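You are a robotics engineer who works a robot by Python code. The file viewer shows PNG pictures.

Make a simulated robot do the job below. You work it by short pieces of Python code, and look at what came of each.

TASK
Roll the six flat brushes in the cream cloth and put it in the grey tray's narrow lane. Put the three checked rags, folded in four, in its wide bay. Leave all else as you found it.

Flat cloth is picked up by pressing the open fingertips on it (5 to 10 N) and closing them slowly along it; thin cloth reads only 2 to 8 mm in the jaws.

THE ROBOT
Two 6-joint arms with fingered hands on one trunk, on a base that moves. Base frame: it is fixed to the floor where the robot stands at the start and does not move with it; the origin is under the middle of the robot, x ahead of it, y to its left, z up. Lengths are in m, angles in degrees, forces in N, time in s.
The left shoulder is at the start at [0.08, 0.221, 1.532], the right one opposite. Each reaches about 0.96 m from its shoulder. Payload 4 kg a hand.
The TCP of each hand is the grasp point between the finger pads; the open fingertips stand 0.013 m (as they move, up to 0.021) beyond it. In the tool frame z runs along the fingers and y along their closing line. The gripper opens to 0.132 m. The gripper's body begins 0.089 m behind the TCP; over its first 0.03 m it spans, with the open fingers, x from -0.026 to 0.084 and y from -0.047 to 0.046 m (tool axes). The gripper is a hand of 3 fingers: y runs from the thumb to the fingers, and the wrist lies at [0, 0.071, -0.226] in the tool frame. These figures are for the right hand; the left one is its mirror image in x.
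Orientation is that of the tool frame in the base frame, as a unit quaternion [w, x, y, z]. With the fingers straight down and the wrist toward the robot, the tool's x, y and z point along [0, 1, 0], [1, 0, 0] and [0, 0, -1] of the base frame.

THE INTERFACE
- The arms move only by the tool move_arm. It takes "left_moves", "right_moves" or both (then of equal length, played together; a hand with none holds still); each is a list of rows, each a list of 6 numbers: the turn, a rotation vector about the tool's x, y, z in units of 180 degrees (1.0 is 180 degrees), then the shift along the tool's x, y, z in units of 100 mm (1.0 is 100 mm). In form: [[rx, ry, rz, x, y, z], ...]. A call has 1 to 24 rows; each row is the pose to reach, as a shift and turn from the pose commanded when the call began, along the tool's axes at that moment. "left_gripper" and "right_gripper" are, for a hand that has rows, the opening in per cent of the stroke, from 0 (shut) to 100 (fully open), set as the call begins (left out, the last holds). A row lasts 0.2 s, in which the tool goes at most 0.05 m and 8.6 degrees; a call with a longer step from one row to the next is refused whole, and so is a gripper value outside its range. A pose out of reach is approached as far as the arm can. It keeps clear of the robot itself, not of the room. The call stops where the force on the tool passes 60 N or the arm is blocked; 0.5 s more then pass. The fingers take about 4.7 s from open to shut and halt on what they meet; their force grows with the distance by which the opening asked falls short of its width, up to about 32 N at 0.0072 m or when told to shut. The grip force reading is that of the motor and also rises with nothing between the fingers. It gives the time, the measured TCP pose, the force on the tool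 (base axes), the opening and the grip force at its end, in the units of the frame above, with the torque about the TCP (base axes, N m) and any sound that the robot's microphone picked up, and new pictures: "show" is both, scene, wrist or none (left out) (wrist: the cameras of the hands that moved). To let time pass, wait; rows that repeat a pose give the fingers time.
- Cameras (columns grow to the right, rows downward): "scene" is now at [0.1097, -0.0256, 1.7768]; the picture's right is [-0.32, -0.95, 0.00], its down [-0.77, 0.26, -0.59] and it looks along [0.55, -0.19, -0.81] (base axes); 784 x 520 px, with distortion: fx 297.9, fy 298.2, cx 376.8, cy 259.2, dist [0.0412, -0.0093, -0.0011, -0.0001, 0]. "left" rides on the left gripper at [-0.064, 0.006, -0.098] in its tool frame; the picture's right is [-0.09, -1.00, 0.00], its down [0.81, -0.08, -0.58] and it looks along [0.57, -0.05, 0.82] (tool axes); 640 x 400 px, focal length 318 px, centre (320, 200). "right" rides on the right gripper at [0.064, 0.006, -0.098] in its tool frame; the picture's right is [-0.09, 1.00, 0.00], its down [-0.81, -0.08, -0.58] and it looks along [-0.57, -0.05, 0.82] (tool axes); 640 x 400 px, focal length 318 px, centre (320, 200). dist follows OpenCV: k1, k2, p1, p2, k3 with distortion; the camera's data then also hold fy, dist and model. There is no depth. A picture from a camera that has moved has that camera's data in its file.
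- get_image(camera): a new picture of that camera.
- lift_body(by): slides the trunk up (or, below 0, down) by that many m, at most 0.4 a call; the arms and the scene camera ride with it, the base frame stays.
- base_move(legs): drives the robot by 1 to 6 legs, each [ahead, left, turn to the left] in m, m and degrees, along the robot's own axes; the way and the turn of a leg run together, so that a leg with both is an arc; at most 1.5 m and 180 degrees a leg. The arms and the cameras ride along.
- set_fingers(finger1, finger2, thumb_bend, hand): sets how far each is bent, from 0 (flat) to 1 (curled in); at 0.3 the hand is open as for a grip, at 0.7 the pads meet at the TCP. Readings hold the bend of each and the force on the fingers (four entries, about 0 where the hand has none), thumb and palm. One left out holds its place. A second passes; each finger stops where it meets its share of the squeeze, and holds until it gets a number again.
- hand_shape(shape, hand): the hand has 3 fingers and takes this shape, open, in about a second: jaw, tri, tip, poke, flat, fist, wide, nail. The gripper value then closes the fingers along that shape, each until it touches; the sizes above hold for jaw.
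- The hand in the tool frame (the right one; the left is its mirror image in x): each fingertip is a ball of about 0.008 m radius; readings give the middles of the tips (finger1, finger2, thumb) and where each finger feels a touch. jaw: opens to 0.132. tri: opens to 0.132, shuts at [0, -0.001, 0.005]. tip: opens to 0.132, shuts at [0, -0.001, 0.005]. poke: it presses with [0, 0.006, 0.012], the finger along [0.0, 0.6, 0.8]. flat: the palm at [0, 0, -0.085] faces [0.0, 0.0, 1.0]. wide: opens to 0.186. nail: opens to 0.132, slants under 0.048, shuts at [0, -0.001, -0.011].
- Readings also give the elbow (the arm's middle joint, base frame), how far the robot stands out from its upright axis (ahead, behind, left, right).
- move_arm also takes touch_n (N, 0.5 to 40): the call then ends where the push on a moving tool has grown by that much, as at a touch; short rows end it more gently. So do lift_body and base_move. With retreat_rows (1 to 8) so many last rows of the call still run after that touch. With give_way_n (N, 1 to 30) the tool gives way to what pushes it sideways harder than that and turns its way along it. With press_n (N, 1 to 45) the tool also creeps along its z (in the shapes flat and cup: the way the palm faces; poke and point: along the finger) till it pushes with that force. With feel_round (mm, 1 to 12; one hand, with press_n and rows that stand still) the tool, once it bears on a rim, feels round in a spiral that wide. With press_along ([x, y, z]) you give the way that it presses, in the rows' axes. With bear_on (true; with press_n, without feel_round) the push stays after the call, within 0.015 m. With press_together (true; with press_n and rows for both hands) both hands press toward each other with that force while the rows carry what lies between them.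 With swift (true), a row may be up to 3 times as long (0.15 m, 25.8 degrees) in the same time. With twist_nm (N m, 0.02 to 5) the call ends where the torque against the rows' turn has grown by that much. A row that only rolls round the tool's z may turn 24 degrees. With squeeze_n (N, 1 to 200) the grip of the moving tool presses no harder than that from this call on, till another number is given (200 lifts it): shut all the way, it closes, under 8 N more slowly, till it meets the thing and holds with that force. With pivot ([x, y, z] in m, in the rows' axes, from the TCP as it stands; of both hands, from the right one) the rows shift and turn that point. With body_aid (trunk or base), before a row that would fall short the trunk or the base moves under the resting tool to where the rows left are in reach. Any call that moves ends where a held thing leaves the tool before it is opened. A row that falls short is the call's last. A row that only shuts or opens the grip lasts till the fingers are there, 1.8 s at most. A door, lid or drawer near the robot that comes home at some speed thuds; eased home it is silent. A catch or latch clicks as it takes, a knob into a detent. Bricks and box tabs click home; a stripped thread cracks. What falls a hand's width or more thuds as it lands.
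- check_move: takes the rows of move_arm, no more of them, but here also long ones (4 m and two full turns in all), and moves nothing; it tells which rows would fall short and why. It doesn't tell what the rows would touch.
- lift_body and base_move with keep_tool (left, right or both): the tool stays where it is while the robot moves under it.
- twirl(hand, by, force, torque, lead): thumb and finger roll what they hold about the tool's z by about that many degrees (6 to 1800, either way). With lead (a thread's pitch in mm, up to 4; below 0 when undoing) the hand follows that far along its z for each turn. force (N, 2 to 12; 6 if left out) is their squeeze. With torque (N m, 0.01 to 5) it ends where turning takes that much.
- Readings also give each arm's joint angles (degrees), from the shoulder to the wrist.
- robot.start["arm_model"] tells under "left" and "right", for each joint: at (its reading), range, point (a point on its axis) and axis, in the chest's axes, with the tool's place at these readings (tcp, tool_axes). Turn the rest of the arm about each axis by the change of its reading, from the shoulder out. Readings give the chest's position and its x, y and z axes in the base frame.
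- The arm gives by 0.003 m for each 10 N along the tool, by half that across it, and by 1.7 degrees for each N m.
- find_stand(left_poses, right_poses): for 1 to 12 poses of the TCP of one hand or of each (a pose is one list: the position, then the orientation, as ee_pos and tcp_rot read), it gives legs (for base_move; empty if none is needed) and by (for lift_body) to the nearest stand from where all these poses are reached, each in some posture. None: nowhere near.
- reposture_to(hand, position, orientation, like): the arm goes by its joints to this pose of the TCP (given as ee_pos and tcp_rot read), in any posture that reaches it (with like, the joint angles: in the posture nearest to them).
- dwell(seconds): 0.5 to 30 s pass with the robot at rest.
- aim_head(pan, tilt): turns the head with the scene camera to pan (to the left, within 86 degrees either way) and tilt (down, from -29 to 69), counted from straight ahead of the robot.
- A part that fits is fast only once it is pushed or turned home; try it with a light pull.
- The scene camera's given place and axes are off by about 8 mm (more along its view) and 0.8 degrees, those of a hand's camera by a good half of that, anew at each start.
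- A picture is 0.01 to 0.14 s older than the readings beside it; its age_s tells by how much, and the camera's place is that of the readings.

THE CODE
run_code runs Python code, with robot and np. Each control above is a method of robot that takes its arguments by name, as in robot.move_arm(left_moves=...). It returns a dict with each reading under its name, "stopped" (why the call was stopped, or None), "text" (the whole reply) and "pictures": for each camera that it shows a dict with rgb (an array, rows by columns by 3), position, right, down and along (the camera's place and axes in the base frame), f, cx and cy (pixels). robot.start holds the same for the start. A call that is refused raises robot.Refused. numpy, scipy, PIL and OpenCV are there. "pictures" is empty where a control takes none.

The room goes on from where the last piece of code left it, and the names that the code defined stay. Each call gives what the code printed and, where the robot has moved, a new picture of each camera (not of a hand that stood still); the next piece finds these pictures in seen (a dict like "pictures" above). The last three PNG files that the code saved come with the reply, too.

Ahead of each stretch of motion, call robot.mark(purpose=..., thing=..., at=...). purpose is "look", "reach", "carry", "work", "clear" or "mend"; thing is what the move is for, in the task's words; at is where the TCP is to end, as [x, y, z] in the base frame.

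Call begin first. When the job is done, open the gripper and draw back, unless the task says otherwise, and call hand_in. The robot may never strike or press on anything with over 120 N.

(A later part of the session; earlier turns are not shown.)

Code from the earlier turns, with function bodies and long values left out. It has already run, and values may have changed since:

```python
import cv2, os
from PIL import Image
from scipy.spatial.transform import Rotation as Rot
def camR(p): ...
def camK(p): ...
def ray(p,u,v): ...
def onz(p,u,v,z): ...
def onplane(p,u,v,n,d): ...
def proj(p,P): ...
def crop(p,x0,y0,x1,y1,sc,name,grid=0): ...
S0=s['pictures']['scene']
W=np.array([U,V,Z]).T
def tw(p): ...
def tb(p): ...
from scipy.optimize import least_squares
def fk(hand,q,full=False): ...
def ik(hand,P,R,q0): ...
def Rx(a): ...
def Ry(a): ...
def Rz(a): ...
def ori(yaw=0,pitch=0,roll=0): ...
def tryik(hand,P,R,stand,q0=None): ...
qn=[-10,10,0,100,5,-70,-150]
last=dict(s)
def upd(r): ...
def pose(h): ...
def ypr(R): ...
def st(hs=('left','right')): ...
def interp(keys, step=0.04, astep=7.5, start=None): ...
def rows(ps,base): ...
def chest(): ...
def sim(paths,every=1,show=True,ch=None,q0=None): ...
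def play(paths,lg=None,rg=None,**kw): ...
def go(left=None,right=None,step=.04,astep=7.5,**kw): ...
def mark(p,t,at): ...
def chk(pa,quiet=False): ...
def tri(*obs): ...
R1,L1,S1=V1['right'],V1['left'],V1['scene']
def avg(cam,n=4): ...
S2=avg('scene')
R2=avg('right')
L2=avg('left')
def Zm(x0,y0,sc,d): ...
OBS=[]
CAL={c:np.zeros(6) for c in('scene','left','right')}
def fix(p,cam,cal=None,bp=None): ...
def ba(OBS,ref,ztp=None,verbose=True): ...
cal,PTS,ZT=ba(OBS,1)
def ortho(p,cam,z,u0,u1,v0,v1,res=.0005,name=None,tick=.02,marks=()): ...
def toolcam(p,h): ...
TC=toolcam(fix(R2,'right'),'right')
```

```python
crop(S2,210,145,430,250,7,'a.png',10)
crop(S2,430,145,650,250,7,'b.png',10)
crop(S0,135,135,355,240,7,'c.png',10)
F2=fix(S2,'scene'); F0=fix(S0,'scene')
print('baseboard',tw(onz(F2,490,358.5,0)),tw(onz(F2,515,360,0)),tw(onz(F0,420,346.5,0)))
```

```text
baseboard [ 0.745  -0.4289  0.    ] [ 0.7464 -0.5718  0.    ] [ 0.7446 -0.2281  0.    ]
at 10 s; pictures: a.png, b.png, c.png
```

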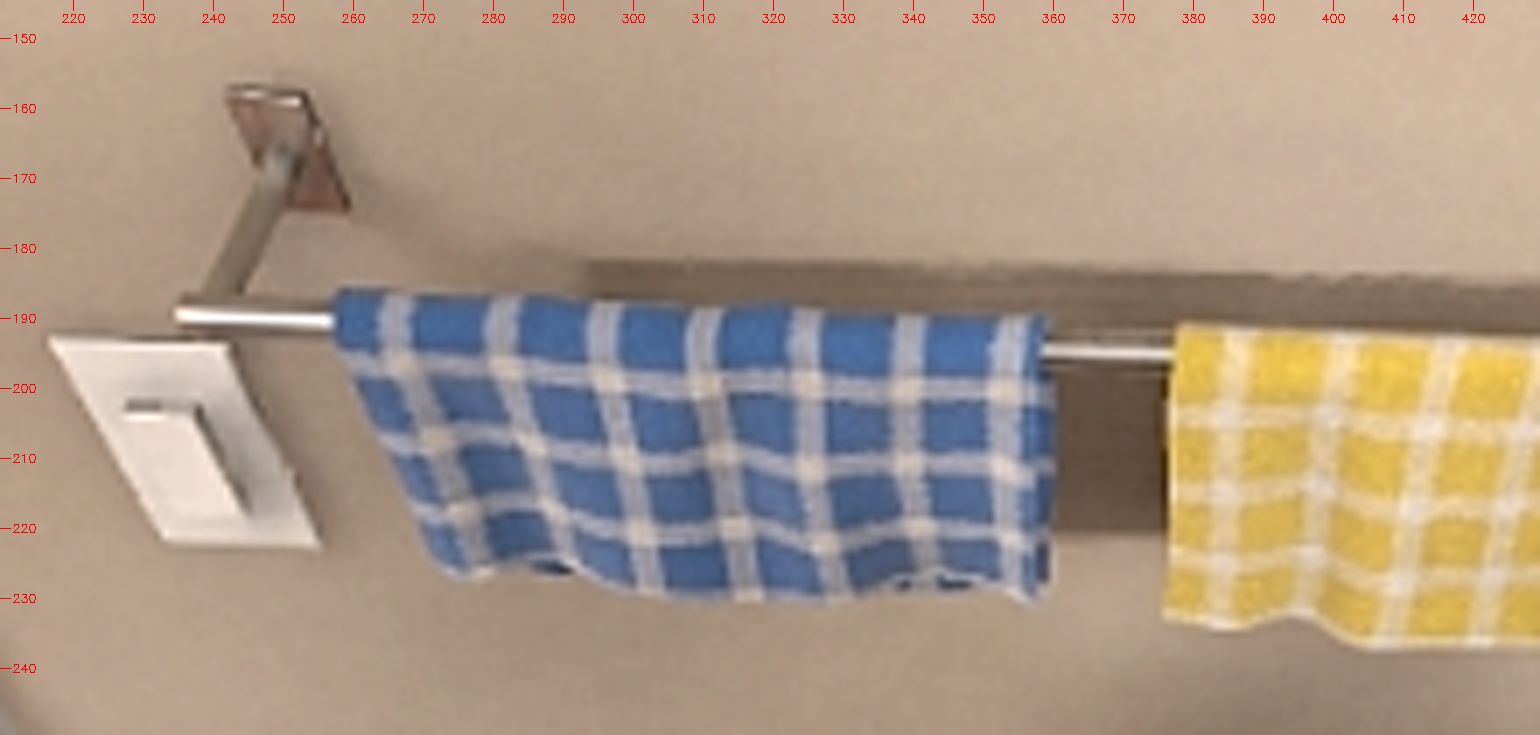

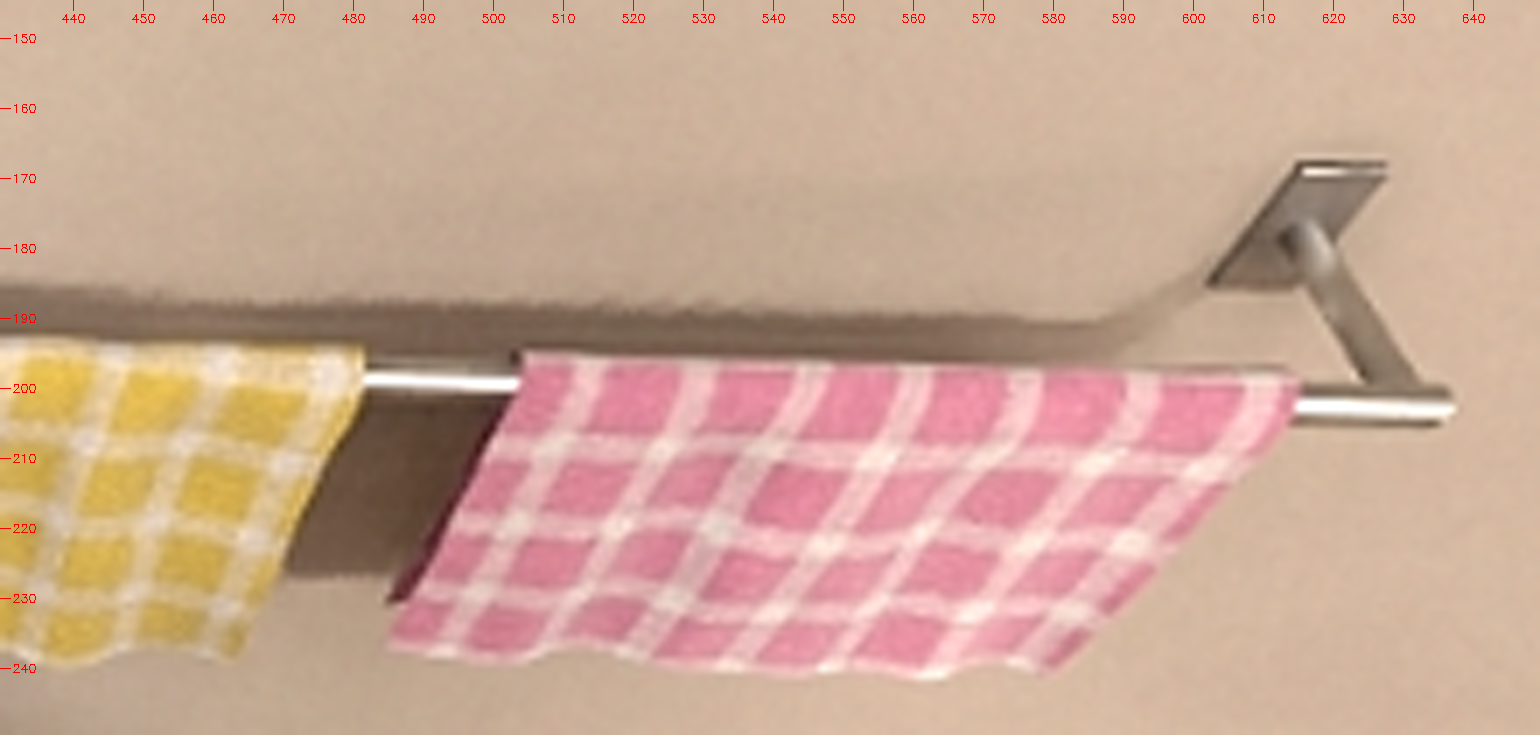

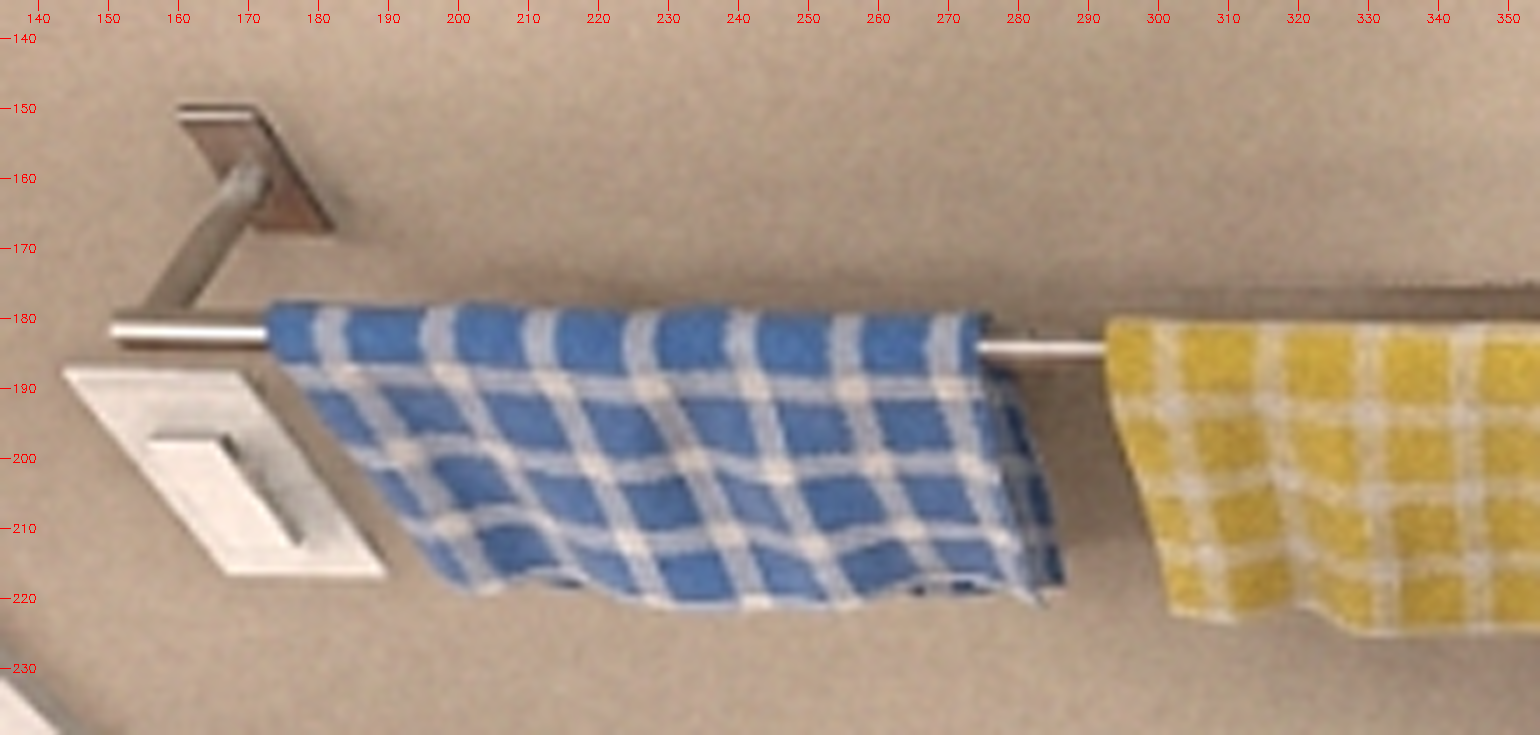

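```python
crop(S0,350,135,570,240,7,'a.png',10)
crop(R2,40,0,360,170,4,'b.png',20)
crop(R1,160,0,380,190,4,'c.png',20)
```

```text
at 10 s; pictures: a.png, b.png, c.png
```

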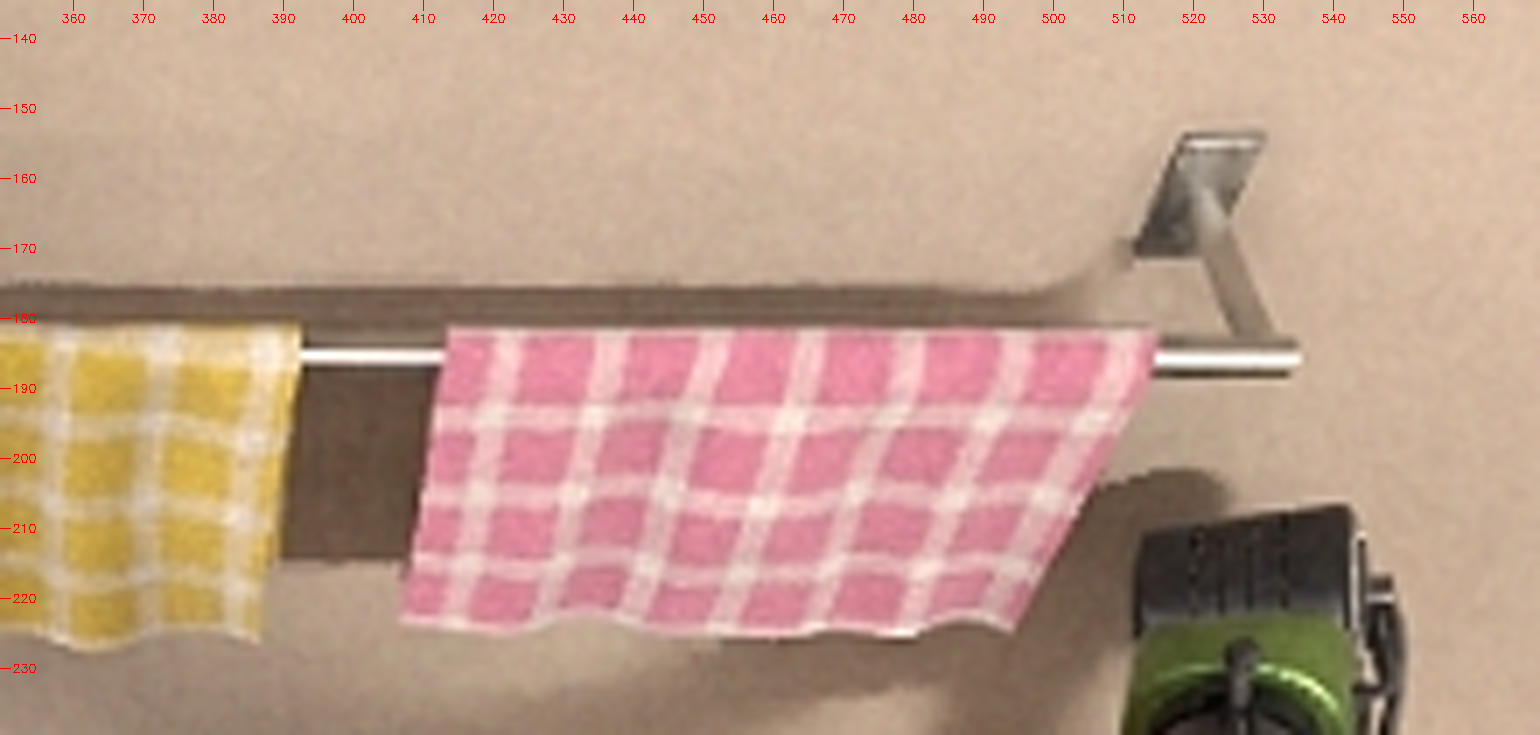

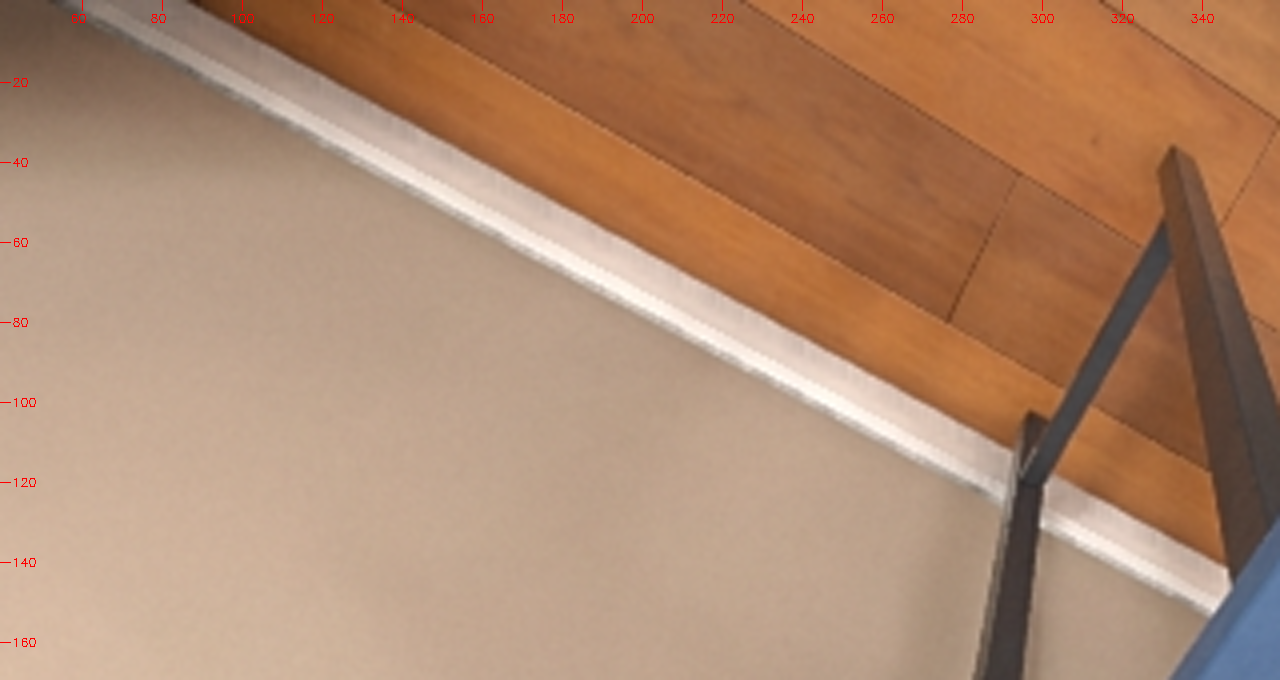

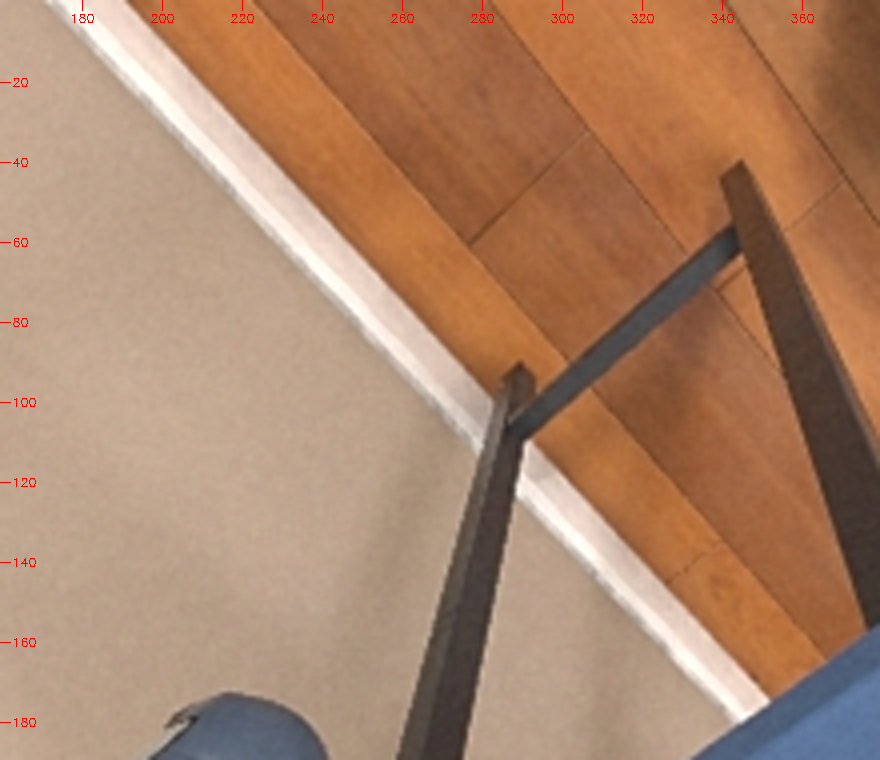

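```python
F0=fix(S0,'scene',bp=[-.0011,-.0015,.0006])
a2=Zm(210,145,7,dict(bTR=(303,86),bBR=(351,210),swTL=(48,338),swBR=(321,548),railL=(178,311),blueL=(334,308),blueR=(1044,345),yelL=(1175,348),blueBR=(1035,603),yelBL=(1163,615)))
a2.update(Zm(430,145,7,dict(cTL=(1296,161),cBL=(1208,286),railR=(1450,405),yelR=(364,372),pinkL=(520,378),pinkR=(1298,398),pinkBL=(388,643),pinkBR=(1055,670),yelBR=(238,657))))
a0=Zm(135,135,7,dict(bTR=(256,104),bBR=(335,230),swTL=(62,368),swBR=(388,576),railL=(113,327),blueL=(268,325),blueR=(980,342),yelL=(1106,342),blueBR=(1045,606),yelBL=(1171,613)))
a0.update(Zm(350,135,7,dict(cTL=(1184,132),cBL=(1134,254),railR=(1297,357),yelR=(301,350),pinkL=(445,352),pinkR=(1157,352),pinkBL=(400,624),pinkBR=(1012,631),yelBR=(260,641))))
for k in a2: print(k,*tri((F2,*a2[k]),(F0,*a0[k])))
for p,d in ((R2,Zm(40,0,4,dict(a=(400,116),b=(960,420)))),(R1,Zm(160,0,4,dict(a=(240,122),b=(640,570))))):
    print([tw(onz(fix(p,'right'),*x,0)) for x in d.values()])
```

```text
bTR [0.7595 0.5381 1.3266] [0.1, 0.1]
bBR [0.7582 0.5381 1.2745] [0.1, 0.1]
swTL [0.7567 0.6828 1.2055] [0.1, 0.1]
swBR [0.7516 0.6096 1.0941] [0.2, 0.2]
railL [0.6663 0.5599 1.304 ] [0.0, 0.0]
blueL [0.6654 0.5056 1.3082] [0.3, 0.3]
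blueR [0.667  0.2679 1.305 ] [0.0, 0.0]
yelL [0.6652 0.2241 1.3075] [0.1, 0.1]
blueBR [0.6637 0.2782 1.1787] [0.2, 0.2]
yelBL [0.6619 0.2291 1.1775] [0.1, 0.1]
cTL [ 0.7667 -0.3268  1.3221] [0.0, 0.0]
cBL [ 0.7621 -0.326   1.2734] [0.1, 0.1]
railR [ 0.6701 -0.3475  1.3034] [0.1, 0.1]
yelR [ 0.6683 -0.0137  1.3056] [0.1, 0.1]
pinkL [ 0.6663 -0.0624  1.307 ] [0.1, 0.1]
pinkR [ 0.6676 -0.2996  1.3072] [0.0, 0.0]
pinkBL [ 0.6634 -0.0572  1.1769] [0.4, 0.4]
pinkBR [ 0.6574 -0.289   1.1834] [0.5, 0.5]
yelBR [ 0.6584 -0.0029  1.1714] [0.4, 0.4]
[array([ 0.7504, -0.6186,  0.    ]), array([ 0.7454, -0.1124,  0.    ])]
[array([ 0.7486, -0.3487,  0.    ]), array([0.7549, 0.1684, 0.    ])]
at 10 s; pictures: none, as the robot has not moved
```

```python
for stand in ([0.035,.187,1.53],[0.035,.187,1.43]):
  print(stand)
  for hand,P,o in [('right',(.451,.08,.885),(0,0,0)),('right',(.526,.10,.885),(5,0,0)),('right',(.573,.055,.885),(0,0,0)),('right',(.668,.055,.885),(2.5,0,0)),('right',(.72,.07,.885),(0,25,0)),('right',(.72,.32,.885),(0,25,0)),('right',(.68,.32,.885),(0,0,0)),('right',(.53,.33,.885),(0,0,0)),
     ('right',(.45,.26,.885),(0,0,0)),('right',(.68,.26,.885),(0,0,0)),('left',(.45,.41,.885),(0,0,0)),('left',(.45,.41,.885),(20,0,0)),('left',(.68,.41,.885),(15,0,0))]:
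    print(hand,np.round(P,2),o,*tryik(hand,P,ori(*o),stand,qn))
```

```text
[0.035, 0.187, 1.53]
right [0.45 0.08 0.88] (0, 0, 0) [ -23.  -13.    0.  102.  -18.  -52. -150.] 0.0 elb [ 0.07 -0.05  1.16] wr [0.38 0.08 1.11]
right [0.53 0.1  0.88] (5, 0, 0) [ -20.   -2.    0.   91.  -13.  -51. -160.] 0.0 elb [ 0.14 -0.03  1.15] wr [0.46 0.09 1.11]
right [0.57 0.06 0.88] (0, 0, 0) [ -13.    3.    0.   85.  -11.  -50. -163.] 0.0 elb [ 0.17 -0.02  1.16] wr [0.5  0.05 1.11]
right [0.67 0.06 0.88] (2.5, 0, 0) [ -10.   19.    0.   64.   -7.  -44. -169.] 0.0 elb [ 0.27 -0.01  1.19] wr [0.6  0.05 1.11]
right [0.72 0.07 0.88] (0, 25, 0) [ -13.   16.    0.   60.  -46.  -16. -129.] 0.0 elb [ 0.25 -0.    1.18] wr [0.56 0.07 1.06]
right [0.72 0.32 0.88] (0, 25, 0) [-38.  44.   0.  12. -95. -33. -66.] 0.019 elb [0.34 0.14 1.29] wr [0.55 0.31 1.07]
right [0.68 0.32 0.88] (0, 0, 0) [ -35.   49.    0.   12.  -42.  -33. -114.] 0.018 elb [0.36 0.14 1.31] wr [0.59 0.31 1.12]
right [0.53 0.33 0.88] (0, 0, 0) [ -46.   21.    0.   61.  -33.  -57. -121.] 0.0 elb [0.23 0.09 1.19] wr [0.46 0.33 1.11]
right [0.45 0.26 0.88] (0, 0, 0) [ -48.    3.    0.   86.  -32.  -63. -124.] 0.0 elb [0.15 0.01 1.16] wr [0.38 0.26 1.11]
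right [0.68 0.26 0.88] (0, 0, 0) [ -31.   41.    0.   27.  -33.  -37. -129.] 0.0 elb [0.35 0.11 1.27] wr [0.61 0.26 1.11]
left [0.45 0.41 0.88] (0, 0, 0) [  -4.  -17.    0.  105.   -7.  -48. -172.] 0.018 elb [0.04 0.41 1.16] wr [0.38 0.39 1.11]
left [0.45 0.41 0.88] (20, 0, 0) [  -5.  -16.    0.  104.  -20.  -53. -148.] 0.0 elb [0.04 0.41 1.16] wr [0.38 0.39 1.11]
left [0.68 0.41 0.88] (15, 0, 0) [  -2.   20.    0.   62.  -15.  -45. -156.] 0.0 elb [0.28 0.4  1.19] wr [0.61 0.39 1.11]
[0.035, 0.187, 1.43]
right [0.45 0.08 0.88] (0, 0, 0) [ -23.  -13.    0.  118.  -16.  -68. -156.] 0.0 elb [ 0.07 -0.05  1.06] wr [0.38 0.08 1.11]
right [0.53 0.1  0.88] (5, 0, 0) [ -20.   -2.    0.  107.  -11.  -67. -164.] 0.0 elb [ 0.14 -0.02  1.05] wr [0.46 0.09 1.11]
right [0.57 0.06 0.88] (0, 0, 0) [ -13.    3.    0.  102.   -9.  -66. -166.] 0.0 elb [ 0.17 -0.02  1.06] wr [0.5  0.05 1.11]
right [0.67 0.06 0.88] (2.5, 0, 0) [ -10.   18.    0.   83.   -5.  -61. -172.] 0.0 elb [ 0.26 -0.01  1.08] wr [0.6  0.05 1.11]
right [0.72 0.07 0.88] (0, 25, 0) [ -13.   12.    0.   82.  -23.  -32. -155.] 0.0 elb [ 0.23 -0.01  1.07] wr [0.56 0.07 1.06]
right [0.72 0.32 0.88] (0, 25, 0) [ -38.   33.    0.   50.  -59.  -41. -110.] 0.0 elb [0.3  0.11 1.14] wr [0.56 0.32 1.06]
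right [0.68 0.32 0.88] (0, 0, 0) [ -35.   40.    0.   46.  -27.  -55. -135.] 0.0 elb [0.33 0.12 1.17] wr [0.61 0.32 1.11]
right [0.53 0.33 0.88] (0, 0, 0) [ -46.   19.    0.   81.  -29.  -72. -132.] 0.0 elb [0.22 0.08 1.09] wr [0.46 0.33 1.11]
right [0.45 0.26 0.88] (0, 0, 0) [ -48.    3.    0.  102.  -29.  -77. -133.] 0.0 elb [0.15 0.01 1.06] wr [0.38 0.26 1.11]
right [0.68 0.26 0.88] (0, 0, 0) [ -31.   33.    0.   59.  -23.  -58. -143.] 0.0 elb [0.31 0.09 1.14] wr [0.61 0.26 1.11]
left [0.45 0.41 0.88] (0, 0, 0) [  -5.  -17.    0.  122.   -7.  -64. -172.] 0.023 elb [0.04 0.41 1.06] wr [0.38 0.39 1.11]
left [0.45 0.41 0.88] (20, 0, 0) [  -5.  -16.    0.  121.  -17.  -68. -154.] 0.0 elb [0.04 0.41 1.06] wr [0.38 0.39 1.11]
left [0.68 0.41 0.88] (15, 0, 0) [  -2.   19.    0.   81.  -12.  -62. -161.] 0.0 elb [0.27 0.4  1.09] wr [0.61 0.39 1.11]
at 10 s; pictures: none, as the robot has not moved
```

```python
mark('reach','white flat brush',[.525,.101,.93])
upd(robot.lift_body(by=-0.10))
upd(robot.hand_shape(shape='nail',hand='right'))
st(['right'])
pa=interp({'right':[(np.array([.48,.0,.975]),ori(-15)),(np.array([.525,.101,.925]),ori(5.1))]})
if chk(pa): play(pa,rg=21)
st(['right']); print(last['right_fingertips'],last['right_bend'],last['chest position'])
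```

```text
t 12.3 stopped None
right [ 0.3924 -0.1505  0.9798] ypr [-54.6   0.1  -0.2] F [-0.2 -0.2  0.3] open 0.1312 grip 0.1 [0.0, 0.0, 0.1, 0.0, 0.0, 0.1] q [14.2, -16.4, 0.0, 137.4, -24.8, -88.5, -146.1]
every row is in reach
right fingertips at the last pose, as now bent (base frame): [[0.455, -0.075, 0.92], [0.461, -0.052, 0.92], [0.602, -0.101, 0.922]]
t 14.9 stopped None
right [0.5257 0.1014 0.9248] ypr [ 5.   0.1 -0.1] F [-0.2 -0.2  0.1] open 0.0269 grip 0.1 [0.1, 0.1, 0.0, 0.1, 0.0, 0.1] q [-20.6, -0.9, 0.0, 113.2, -10.6, -73.5, -164.9]
[[0.0123, 0.0211, -0.0108], [-0.012, 0.021, -0.0107], [-0.0005, -0.0233, -0.0123]] [0.67, 0.67, 0.48] [0.0967, 0.1651, 1.4319]
at 15 s; pictures: scene, right, left
```

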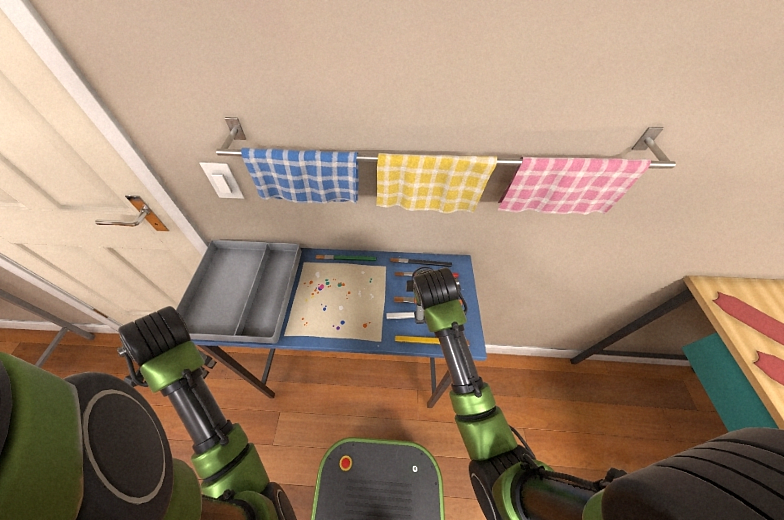

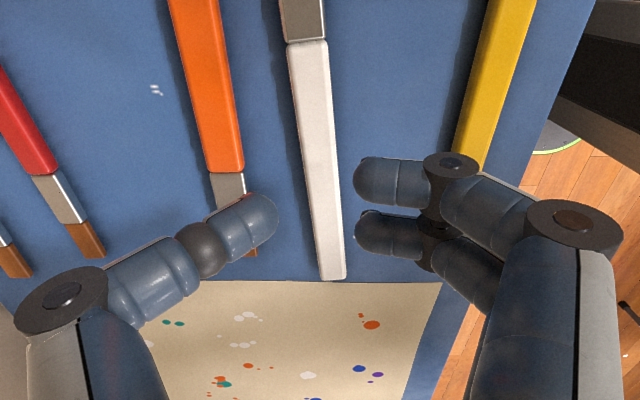

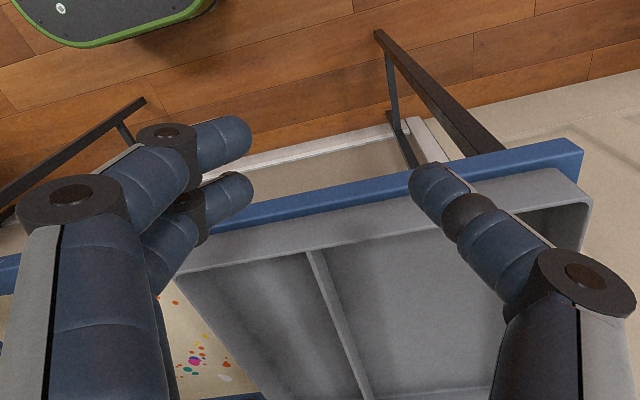

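```python
R3=avg('right'); S3=avg('scene')
crop(R3,130,60,450,400,4,'a.png',20)
ortho(R3,'right',ZT+.010,.42,.72,0.0,.24,.00025,'b.png',.01);
TC=toolcam(fix(R3,'right'),'right')
print(last['right_fingertips'],proj(TC,last['right_fingertips']))
for n,(u,v),x in [('f1 distal',(452,163),.0215),('f1 mid',(571,219),.0235),('thumb mid',(62,297),.012),('thumb dist',(203,250),0),('thumb tip',(252,220),0),('f1 tip',(380,183),.012),('f2 tip',(379,234),-.012)]:
    print(n,onplane(TC,u,v,[1,0,0],x))
```

```text
[[0.0123, 0.0211, -0.0108], [-0.012, 0.021, -0.0107], [-0.0005, -0.0233, -0.0123]] [[379.9451 188.3474]
 [378.245  242.9575]
 [253.1831 230.8796]]
f1 distal [ 0.0215  0.0419 -0.0139]
f1 mid [ 0.0235  0.056  -0.045 ]
thumb mid [ 0.012  -0.0624 -0.0472]
thumb dist [ 0.     -0.0386 -0.0209]
thumb tip [ 0.     -0.0246 -0.0067]
f1 tip [ 0.012   0.0217 -0.0071]
f2 tip [-0.012   0.0221 -0.0058]
at 15 s; pictures: a.png, b.png
```

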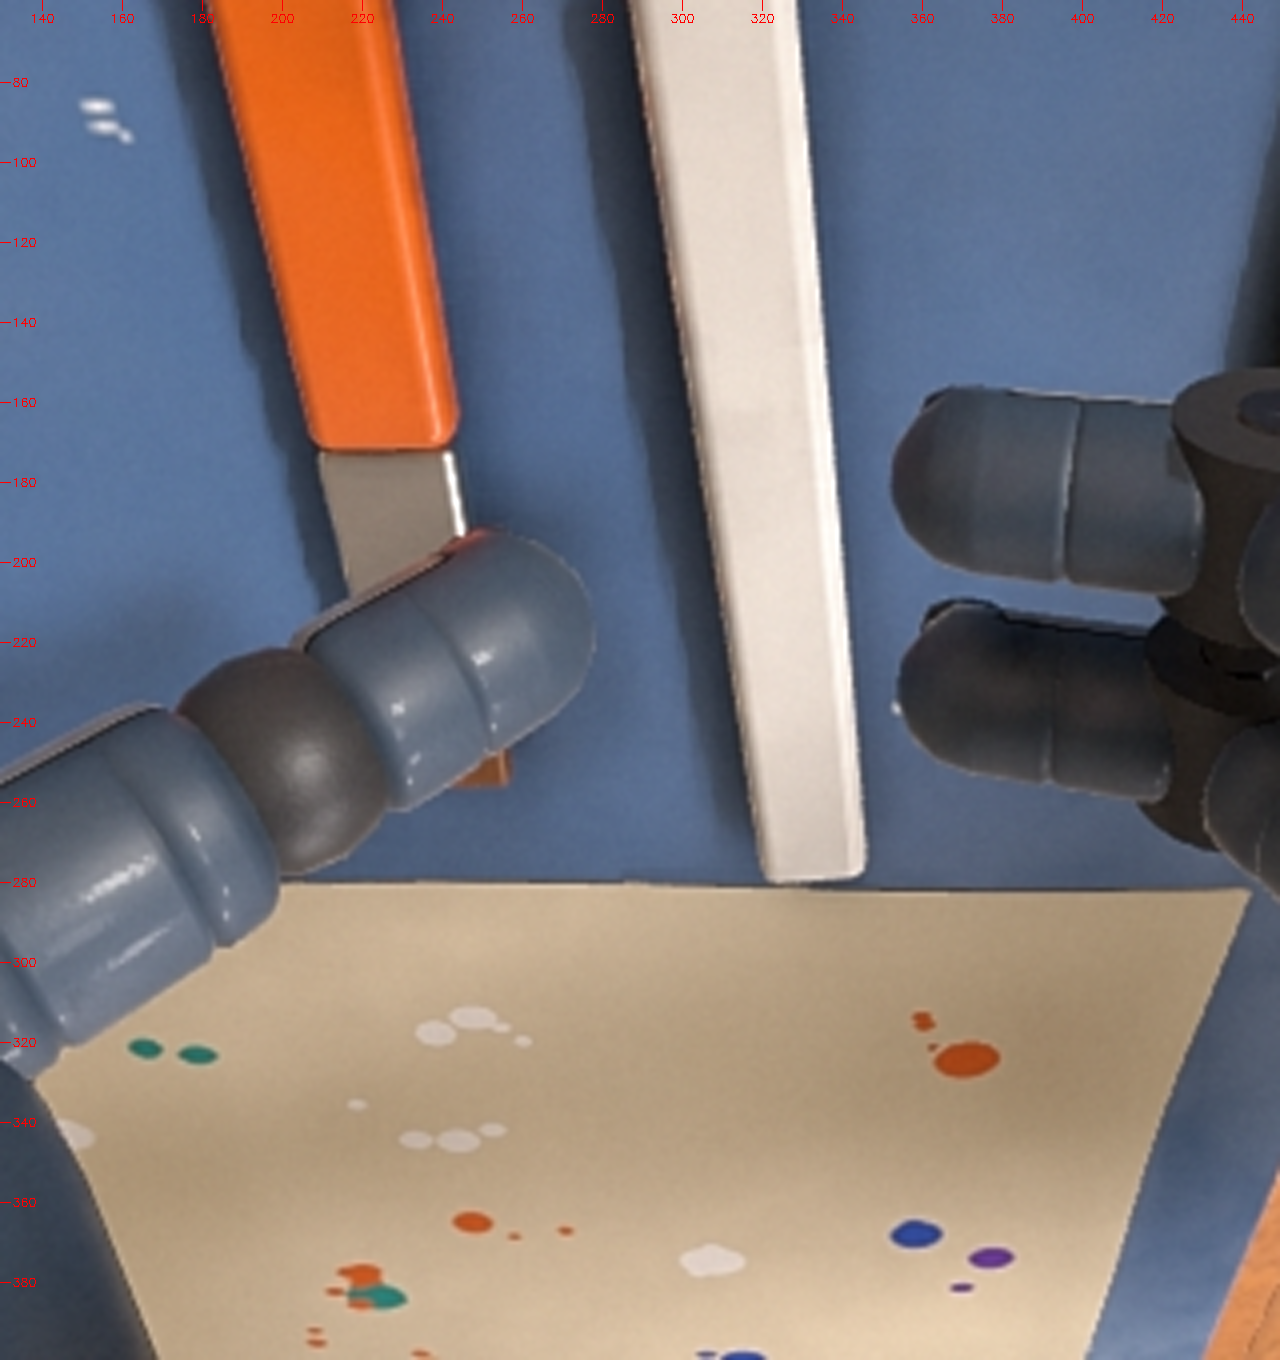

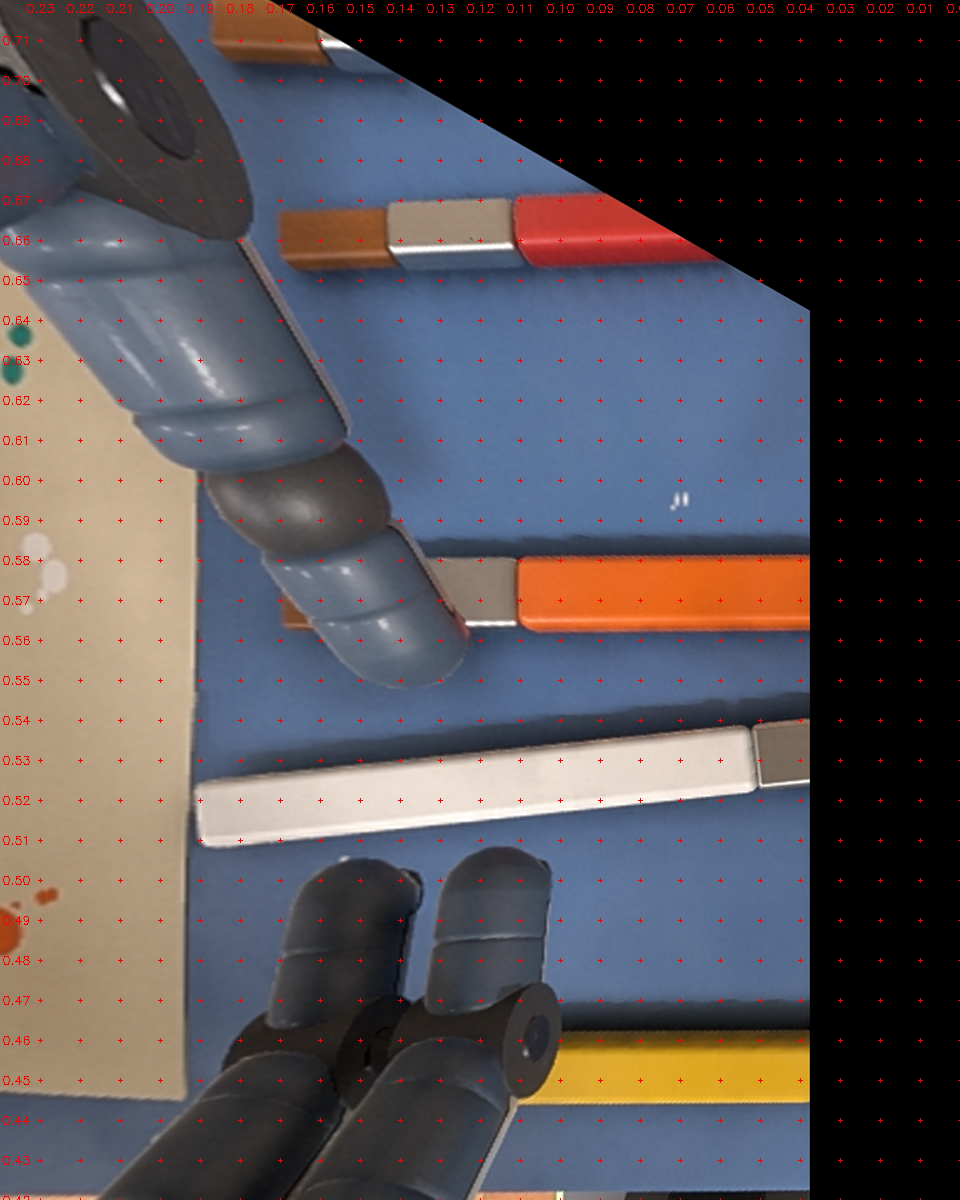

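```python
def still(h,n=3,**kw):
    hs=[h] if isinstance(h,str) else h
    return upd(robot.move_arm(**{x+'_moves':[[0]*6]*n for x in hs},**kw))
mark('reach','white flat brush',[.525,.101,.872])
go(right=[(np.array([.525,.101,.880]),ori(5.1))],step=.023)
r=still('right',5,press_n=3); st(['right']); print(r['text'][-400:])
```

```text
t 17.4 stopped None
right [0.5251 0.1008 0.8777] ypr [4.9 0.3 0.1] F [-0.8 -0.6  3.9] open 0.0278 grip 0.1 [0.0, 0.0, 0.0, 0.0, 3.8, 0.1] q [-20.5, -2.6, 0.0, 106.9, -11.1, -65.4, -163.2]
1, -65.4, -163.2]
right_elbow: [0.117, -0.069, 1.056]
right joints allow a turn about the tool's z of: [90.0, 0.0]
trunk travel left (down, up): [-0.684, 0.156]
robot x, y, heading: [0.0955, 0.1673, -19.3]
stands out: [0.57, 0.29, 0.51, 0.31]
chest position: [0.096, 0.1651, 1.4319]
chest axes: [[0.9425, -0.3343, -0.0009], [0.3343, 0.9425, -0.0004], [0.001, 0.0001, 1.0]]
head pan, tilt: [3.1, 54.0]
at 17 s; pictures: scene, right
```

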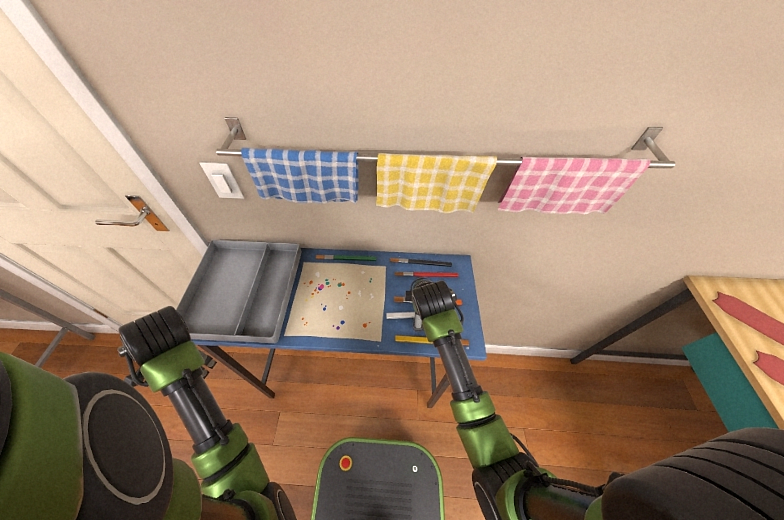

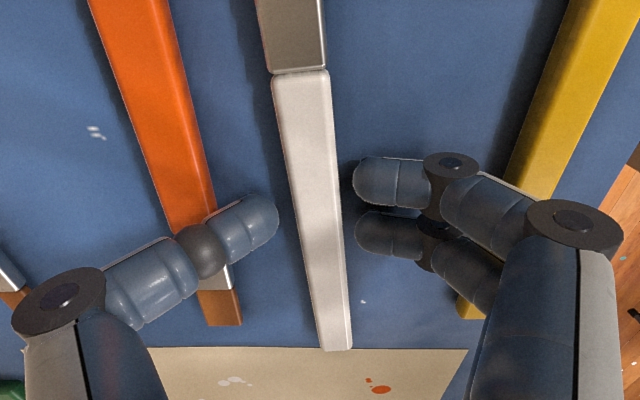

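```python
R4=avg('right')
crop(R4,70,100,480,400,4,'a.png',20)
print(last['right_fingertips']); print([ (k,v) for k,v in last.items() if 'touch' in k])
print(r['text'])
```

```text
[[0.0123, 0.0211, -0.0108], [-0.012, 0.021, -0.0107], [0.0, -0.022, -0.013]]
[('right_touch', [None, None, [-0.0002, -0.0211, -0.0023]])]
clock: 17.4
left_ee_pos: [0.5221, 0.4807, 0.9811]
left_tcp_rot: [-0.001, 0.941, -0.34, 0.0]
left_contact_force: [-0.3, 0.2, -0.5]
left_mean force: [-0.17, 0.16, -0.32]
left_wrist_torque: [-0.03, -0.06, -0.01]
left_opening: 0.0592
left_finger_force: 0.0
left_shape: jaw
left_bend: [0.52, 0.52, 0.52]
left_finger forces: [0.1, 0.0, 0.1, 0.0, 0.0, 0.0]
left_fingertips: [[-0.0113, 0.0372, 0.0049], [0.012, 0.0378, 0.0061], [-0.0001, -0.0387, 0.0039]]
left_joint angles: [38.5, -16.0, 0.0, 137.4, -19.6, -86.0, -153.5]
left_elbow: [0.181, 0.325, 1.061]
right_ee_pos: [0.5283, -0.0821, 0.8777]
right_tcp_rot: [0.002, -0.61, 0.792, -0.002]
right_contact_force: [-1.0, -0.3, 3.9]
right_mean force: [-0.11, -0.22, 1.89]
right_wrist_torque: [-0.06, -0.06, -0.02]
right_opening: 0.0278
right_finger_force: 0.1
right_shape: nail
right_bend: [0.67, 0.67, 0.48]
right_finger forces: [0.0, 0.0, 0.0, 0.0, 3.8, 0.1]
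right_fingertips: [[0.0123, 0.0211, -0.0108], [-0.012, 0.021, -0.0107], [0.0, -0.022, -0.013]]
right_touch: [-, -, [-0.0002, -0.0211, -0.0023]]
right_joint angles: [-20.5, -2.6, 0.0, 106.9, -11.1, -65.4, -163.2]
right_elbow: [0.117, -0.069, 1.056]
right joints allow a turn about the tool's z of: [90.0, 0.0]
trunk travel left (down, up): [-0.684, 0.156]
robot x, y, heading: [0.0955, 0.1673, -19.3]
stands out: [0.57, 0.29, 0.51, 0.31]
chest position: [0.096, 0.1651, 1.4319]
chest axes: [[0.9425, -0.3343, -0.0009], [0.3343, 0.9425, -0.0004], [0.001, 0.0001, 1.0]]
head pan, tilt: [3.1, 54.0]
at 17 s; pictures: a.png
```

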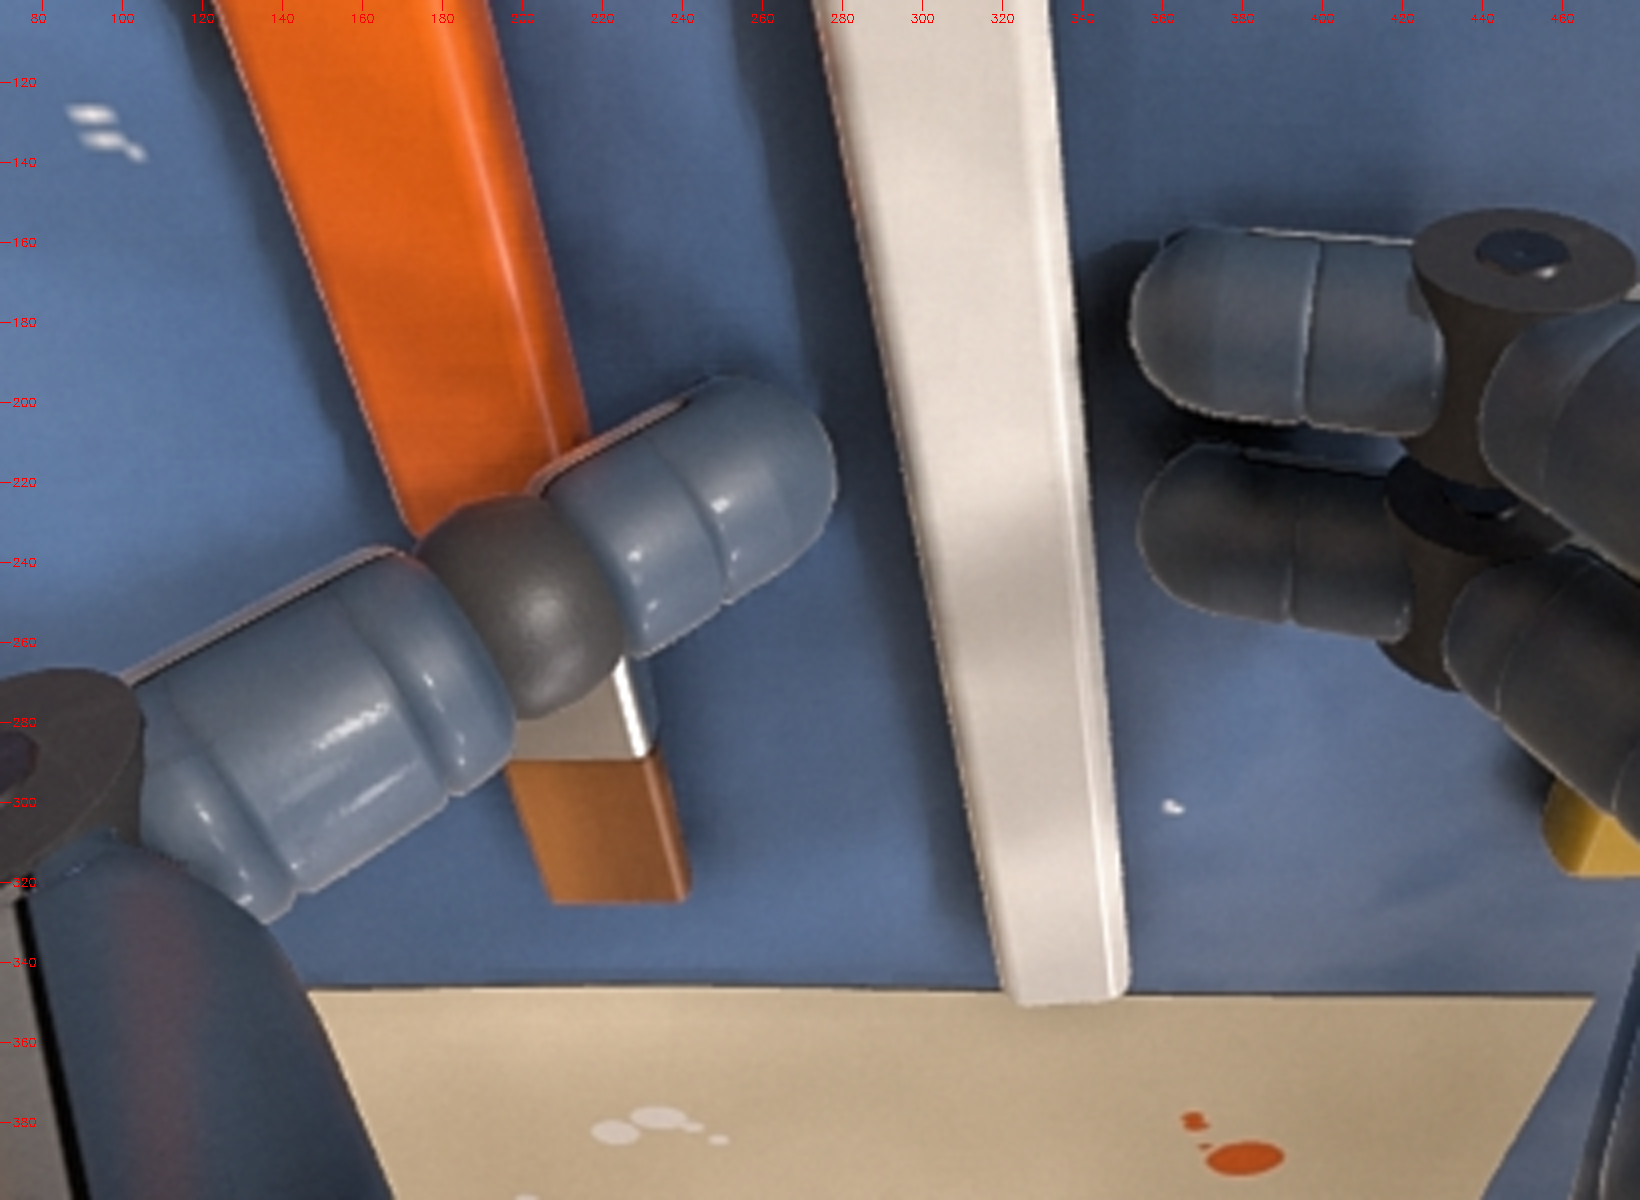

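```python
OBS.append(('right',1,R3,Zm(130,60,4,dict(dB=(105,116),cNR=(1249,891),oR=(966,1059),blue=(916,1234),pur=(991,1258),wM=(712,1260)))))
OBS.append(('right',1,R4,Zm(70,100,4,dict(dB=(100,128),cNR=(1594,997),oR=(1245,1158)))))
OBS[0][3].update(Zm(180,245,5,dict(oR=(930,468),wM=(820,384))))
cal,PTS,ZT=ba(OBS,1,ztp=.880); CAL.update(cal)
r=still('right',3,right_gripper=0,squeeze_n=5,press_n=3); st(['right']); print(last['right_touch'],last['right_fingertips'])
```

```text
rms 0.5572649315069983 zt 0.8798437688452039 0.0005013978021558273 rim 0.9197898503370482
{'scene': array([ 0.0035,  0.0011, -0.0049, -0.0011, -0.0085, -0.0019]), 'left': array([-0.0029,  0.0061, -0.0004, -0.0026, -0.0067, -0.0125]), 'right': array([ 0.0001, -0.0021, -0.0069,  0.0002,  0.01  ,  0.0003])} {0: array([-0.001 , -0.0006,  0.0005]), 1: None}
blue [0.49   0.3153 0.8818]
cFL [0.693  0.4715 0.8818]
cFR [0.6928 0.2007 0.8818]
cNL [0.4407 0.4725 0.8818]
cNR [0.4407 0.2018 0.8818]
dA [ 0.6219 -0.0393  0.8798]
dB [0.5993 0.0719 0.8798]
dC [ 0.4384 -0.0329  0.8798]
oR [0.4848 0.2497 0.8818]
ob [0.6179 0.4315 0.8818]
pink [0.6036 0.3957 0.8818]
pur [0.4722 0.326  0.8818]
tFR [ 0.7543 -0.0777  0.8798]
tNR [ 0.4175 -0.0803  0.8798]
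teal [0.6175 0.3797 0.8818]
wFL [0.6476 0.4166 0.8818]
wFR [0.6643 0.2729 0.8818]
wM [0.5357 0.3259 0.8818]
xFL [0.7359 0.7741 0.9198]
xFR [0.737  0.4891 0.9198]
xNL [0.4224 0.7727 0.9198]
xNR [0.4232 0.4859 0.9198]
xdF [0.7336 0.5916 0.9198]
xdN [0.4222 0.5896 0.9198]
yel [0.5549 0.4335 0.8818]
t 18.8 stopped None
right [0.5252 0.1005 0.8778] ypr [4.9 0.2 0. ] F [ 0.6 -0.7  2.1] open 0.0144 grip 5.0 [2.2, 2.2, 0.0, 0.1, 5.9, 0.0] q [-20.4, -2.6, 0.0, 106.9, -11.0, -65.5, -163.3]
[[0.0119, 0.0076, -0.0115], [-0.0126, 0.0085, -0.0112], [-0.0004, -0.0099, -0.0091]] [[0.0123, 0.0147, -0.0112], [-0.0119, 0.0147, -0.0106], [0.0, -0.0164, -0.0128]]
at 19 s; pictures: scene, right
```

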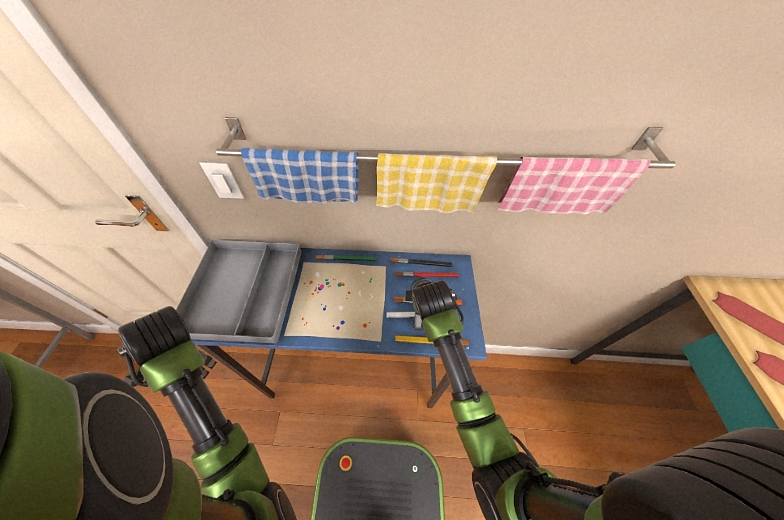

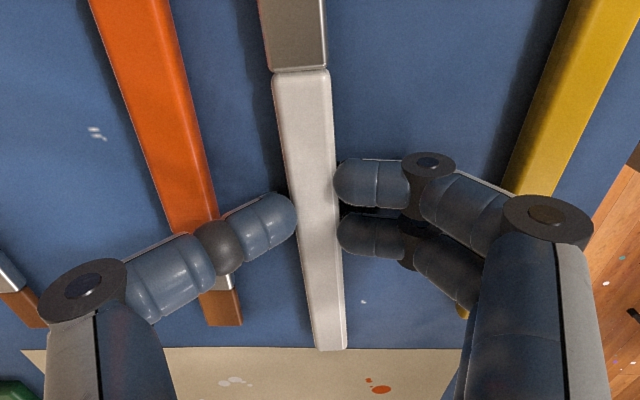

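```python
def seq(h,*segs):
    # segs: (P,R,step)
    out=[]; cur=pose(h)
    for P,R,stp in segs:
        out+=interp({h:[(np.array(P,float),R)]},stp,7.5,{h:cur})[h]; cur=(np.array(P,float),R)
    return {h:out}
def carry(dst,yaw=0,zt=None,h='right'):
    P,R=pose(h); dst=np.array(dst,float); zt=zt or max(dst[2]+.03,P[2]+.035)
    d=dst-P; d[2]=0; e=d/np.linalg.norm(d)
    pa=seq(h,(P+[0,0,.016],R,.008),(np.r_[(P+e*.02)[:2],zt],R,.025),(np.r_[(dst-e*.02)[:2],zt],ori(yaw),.04),(dst+[0,0,.014],ori(yaw),.025),(dst,ori(yaw),.007))
    if chk(pa,True): return play(pa)
mark('carry','white flat brush',[.542,.347,.882])
carry([.542,.347,.8825]); st(['right'])
```

```text
t 22.2 stopped None
right [0.5405 0.3475 0.8819] ypr [ 0.1 -0.4 -0.1] F [ 0.1 -0.4  0.2] open 0.0141 grip 4.5 [2.0, 2.2, 0.1, 0.0, 3.9, 0.0] q [-46.7, 22.2, 0.0, 75.8, -29.6, -71.0, -130.3]
at 22 s; pictures: scene, right
```

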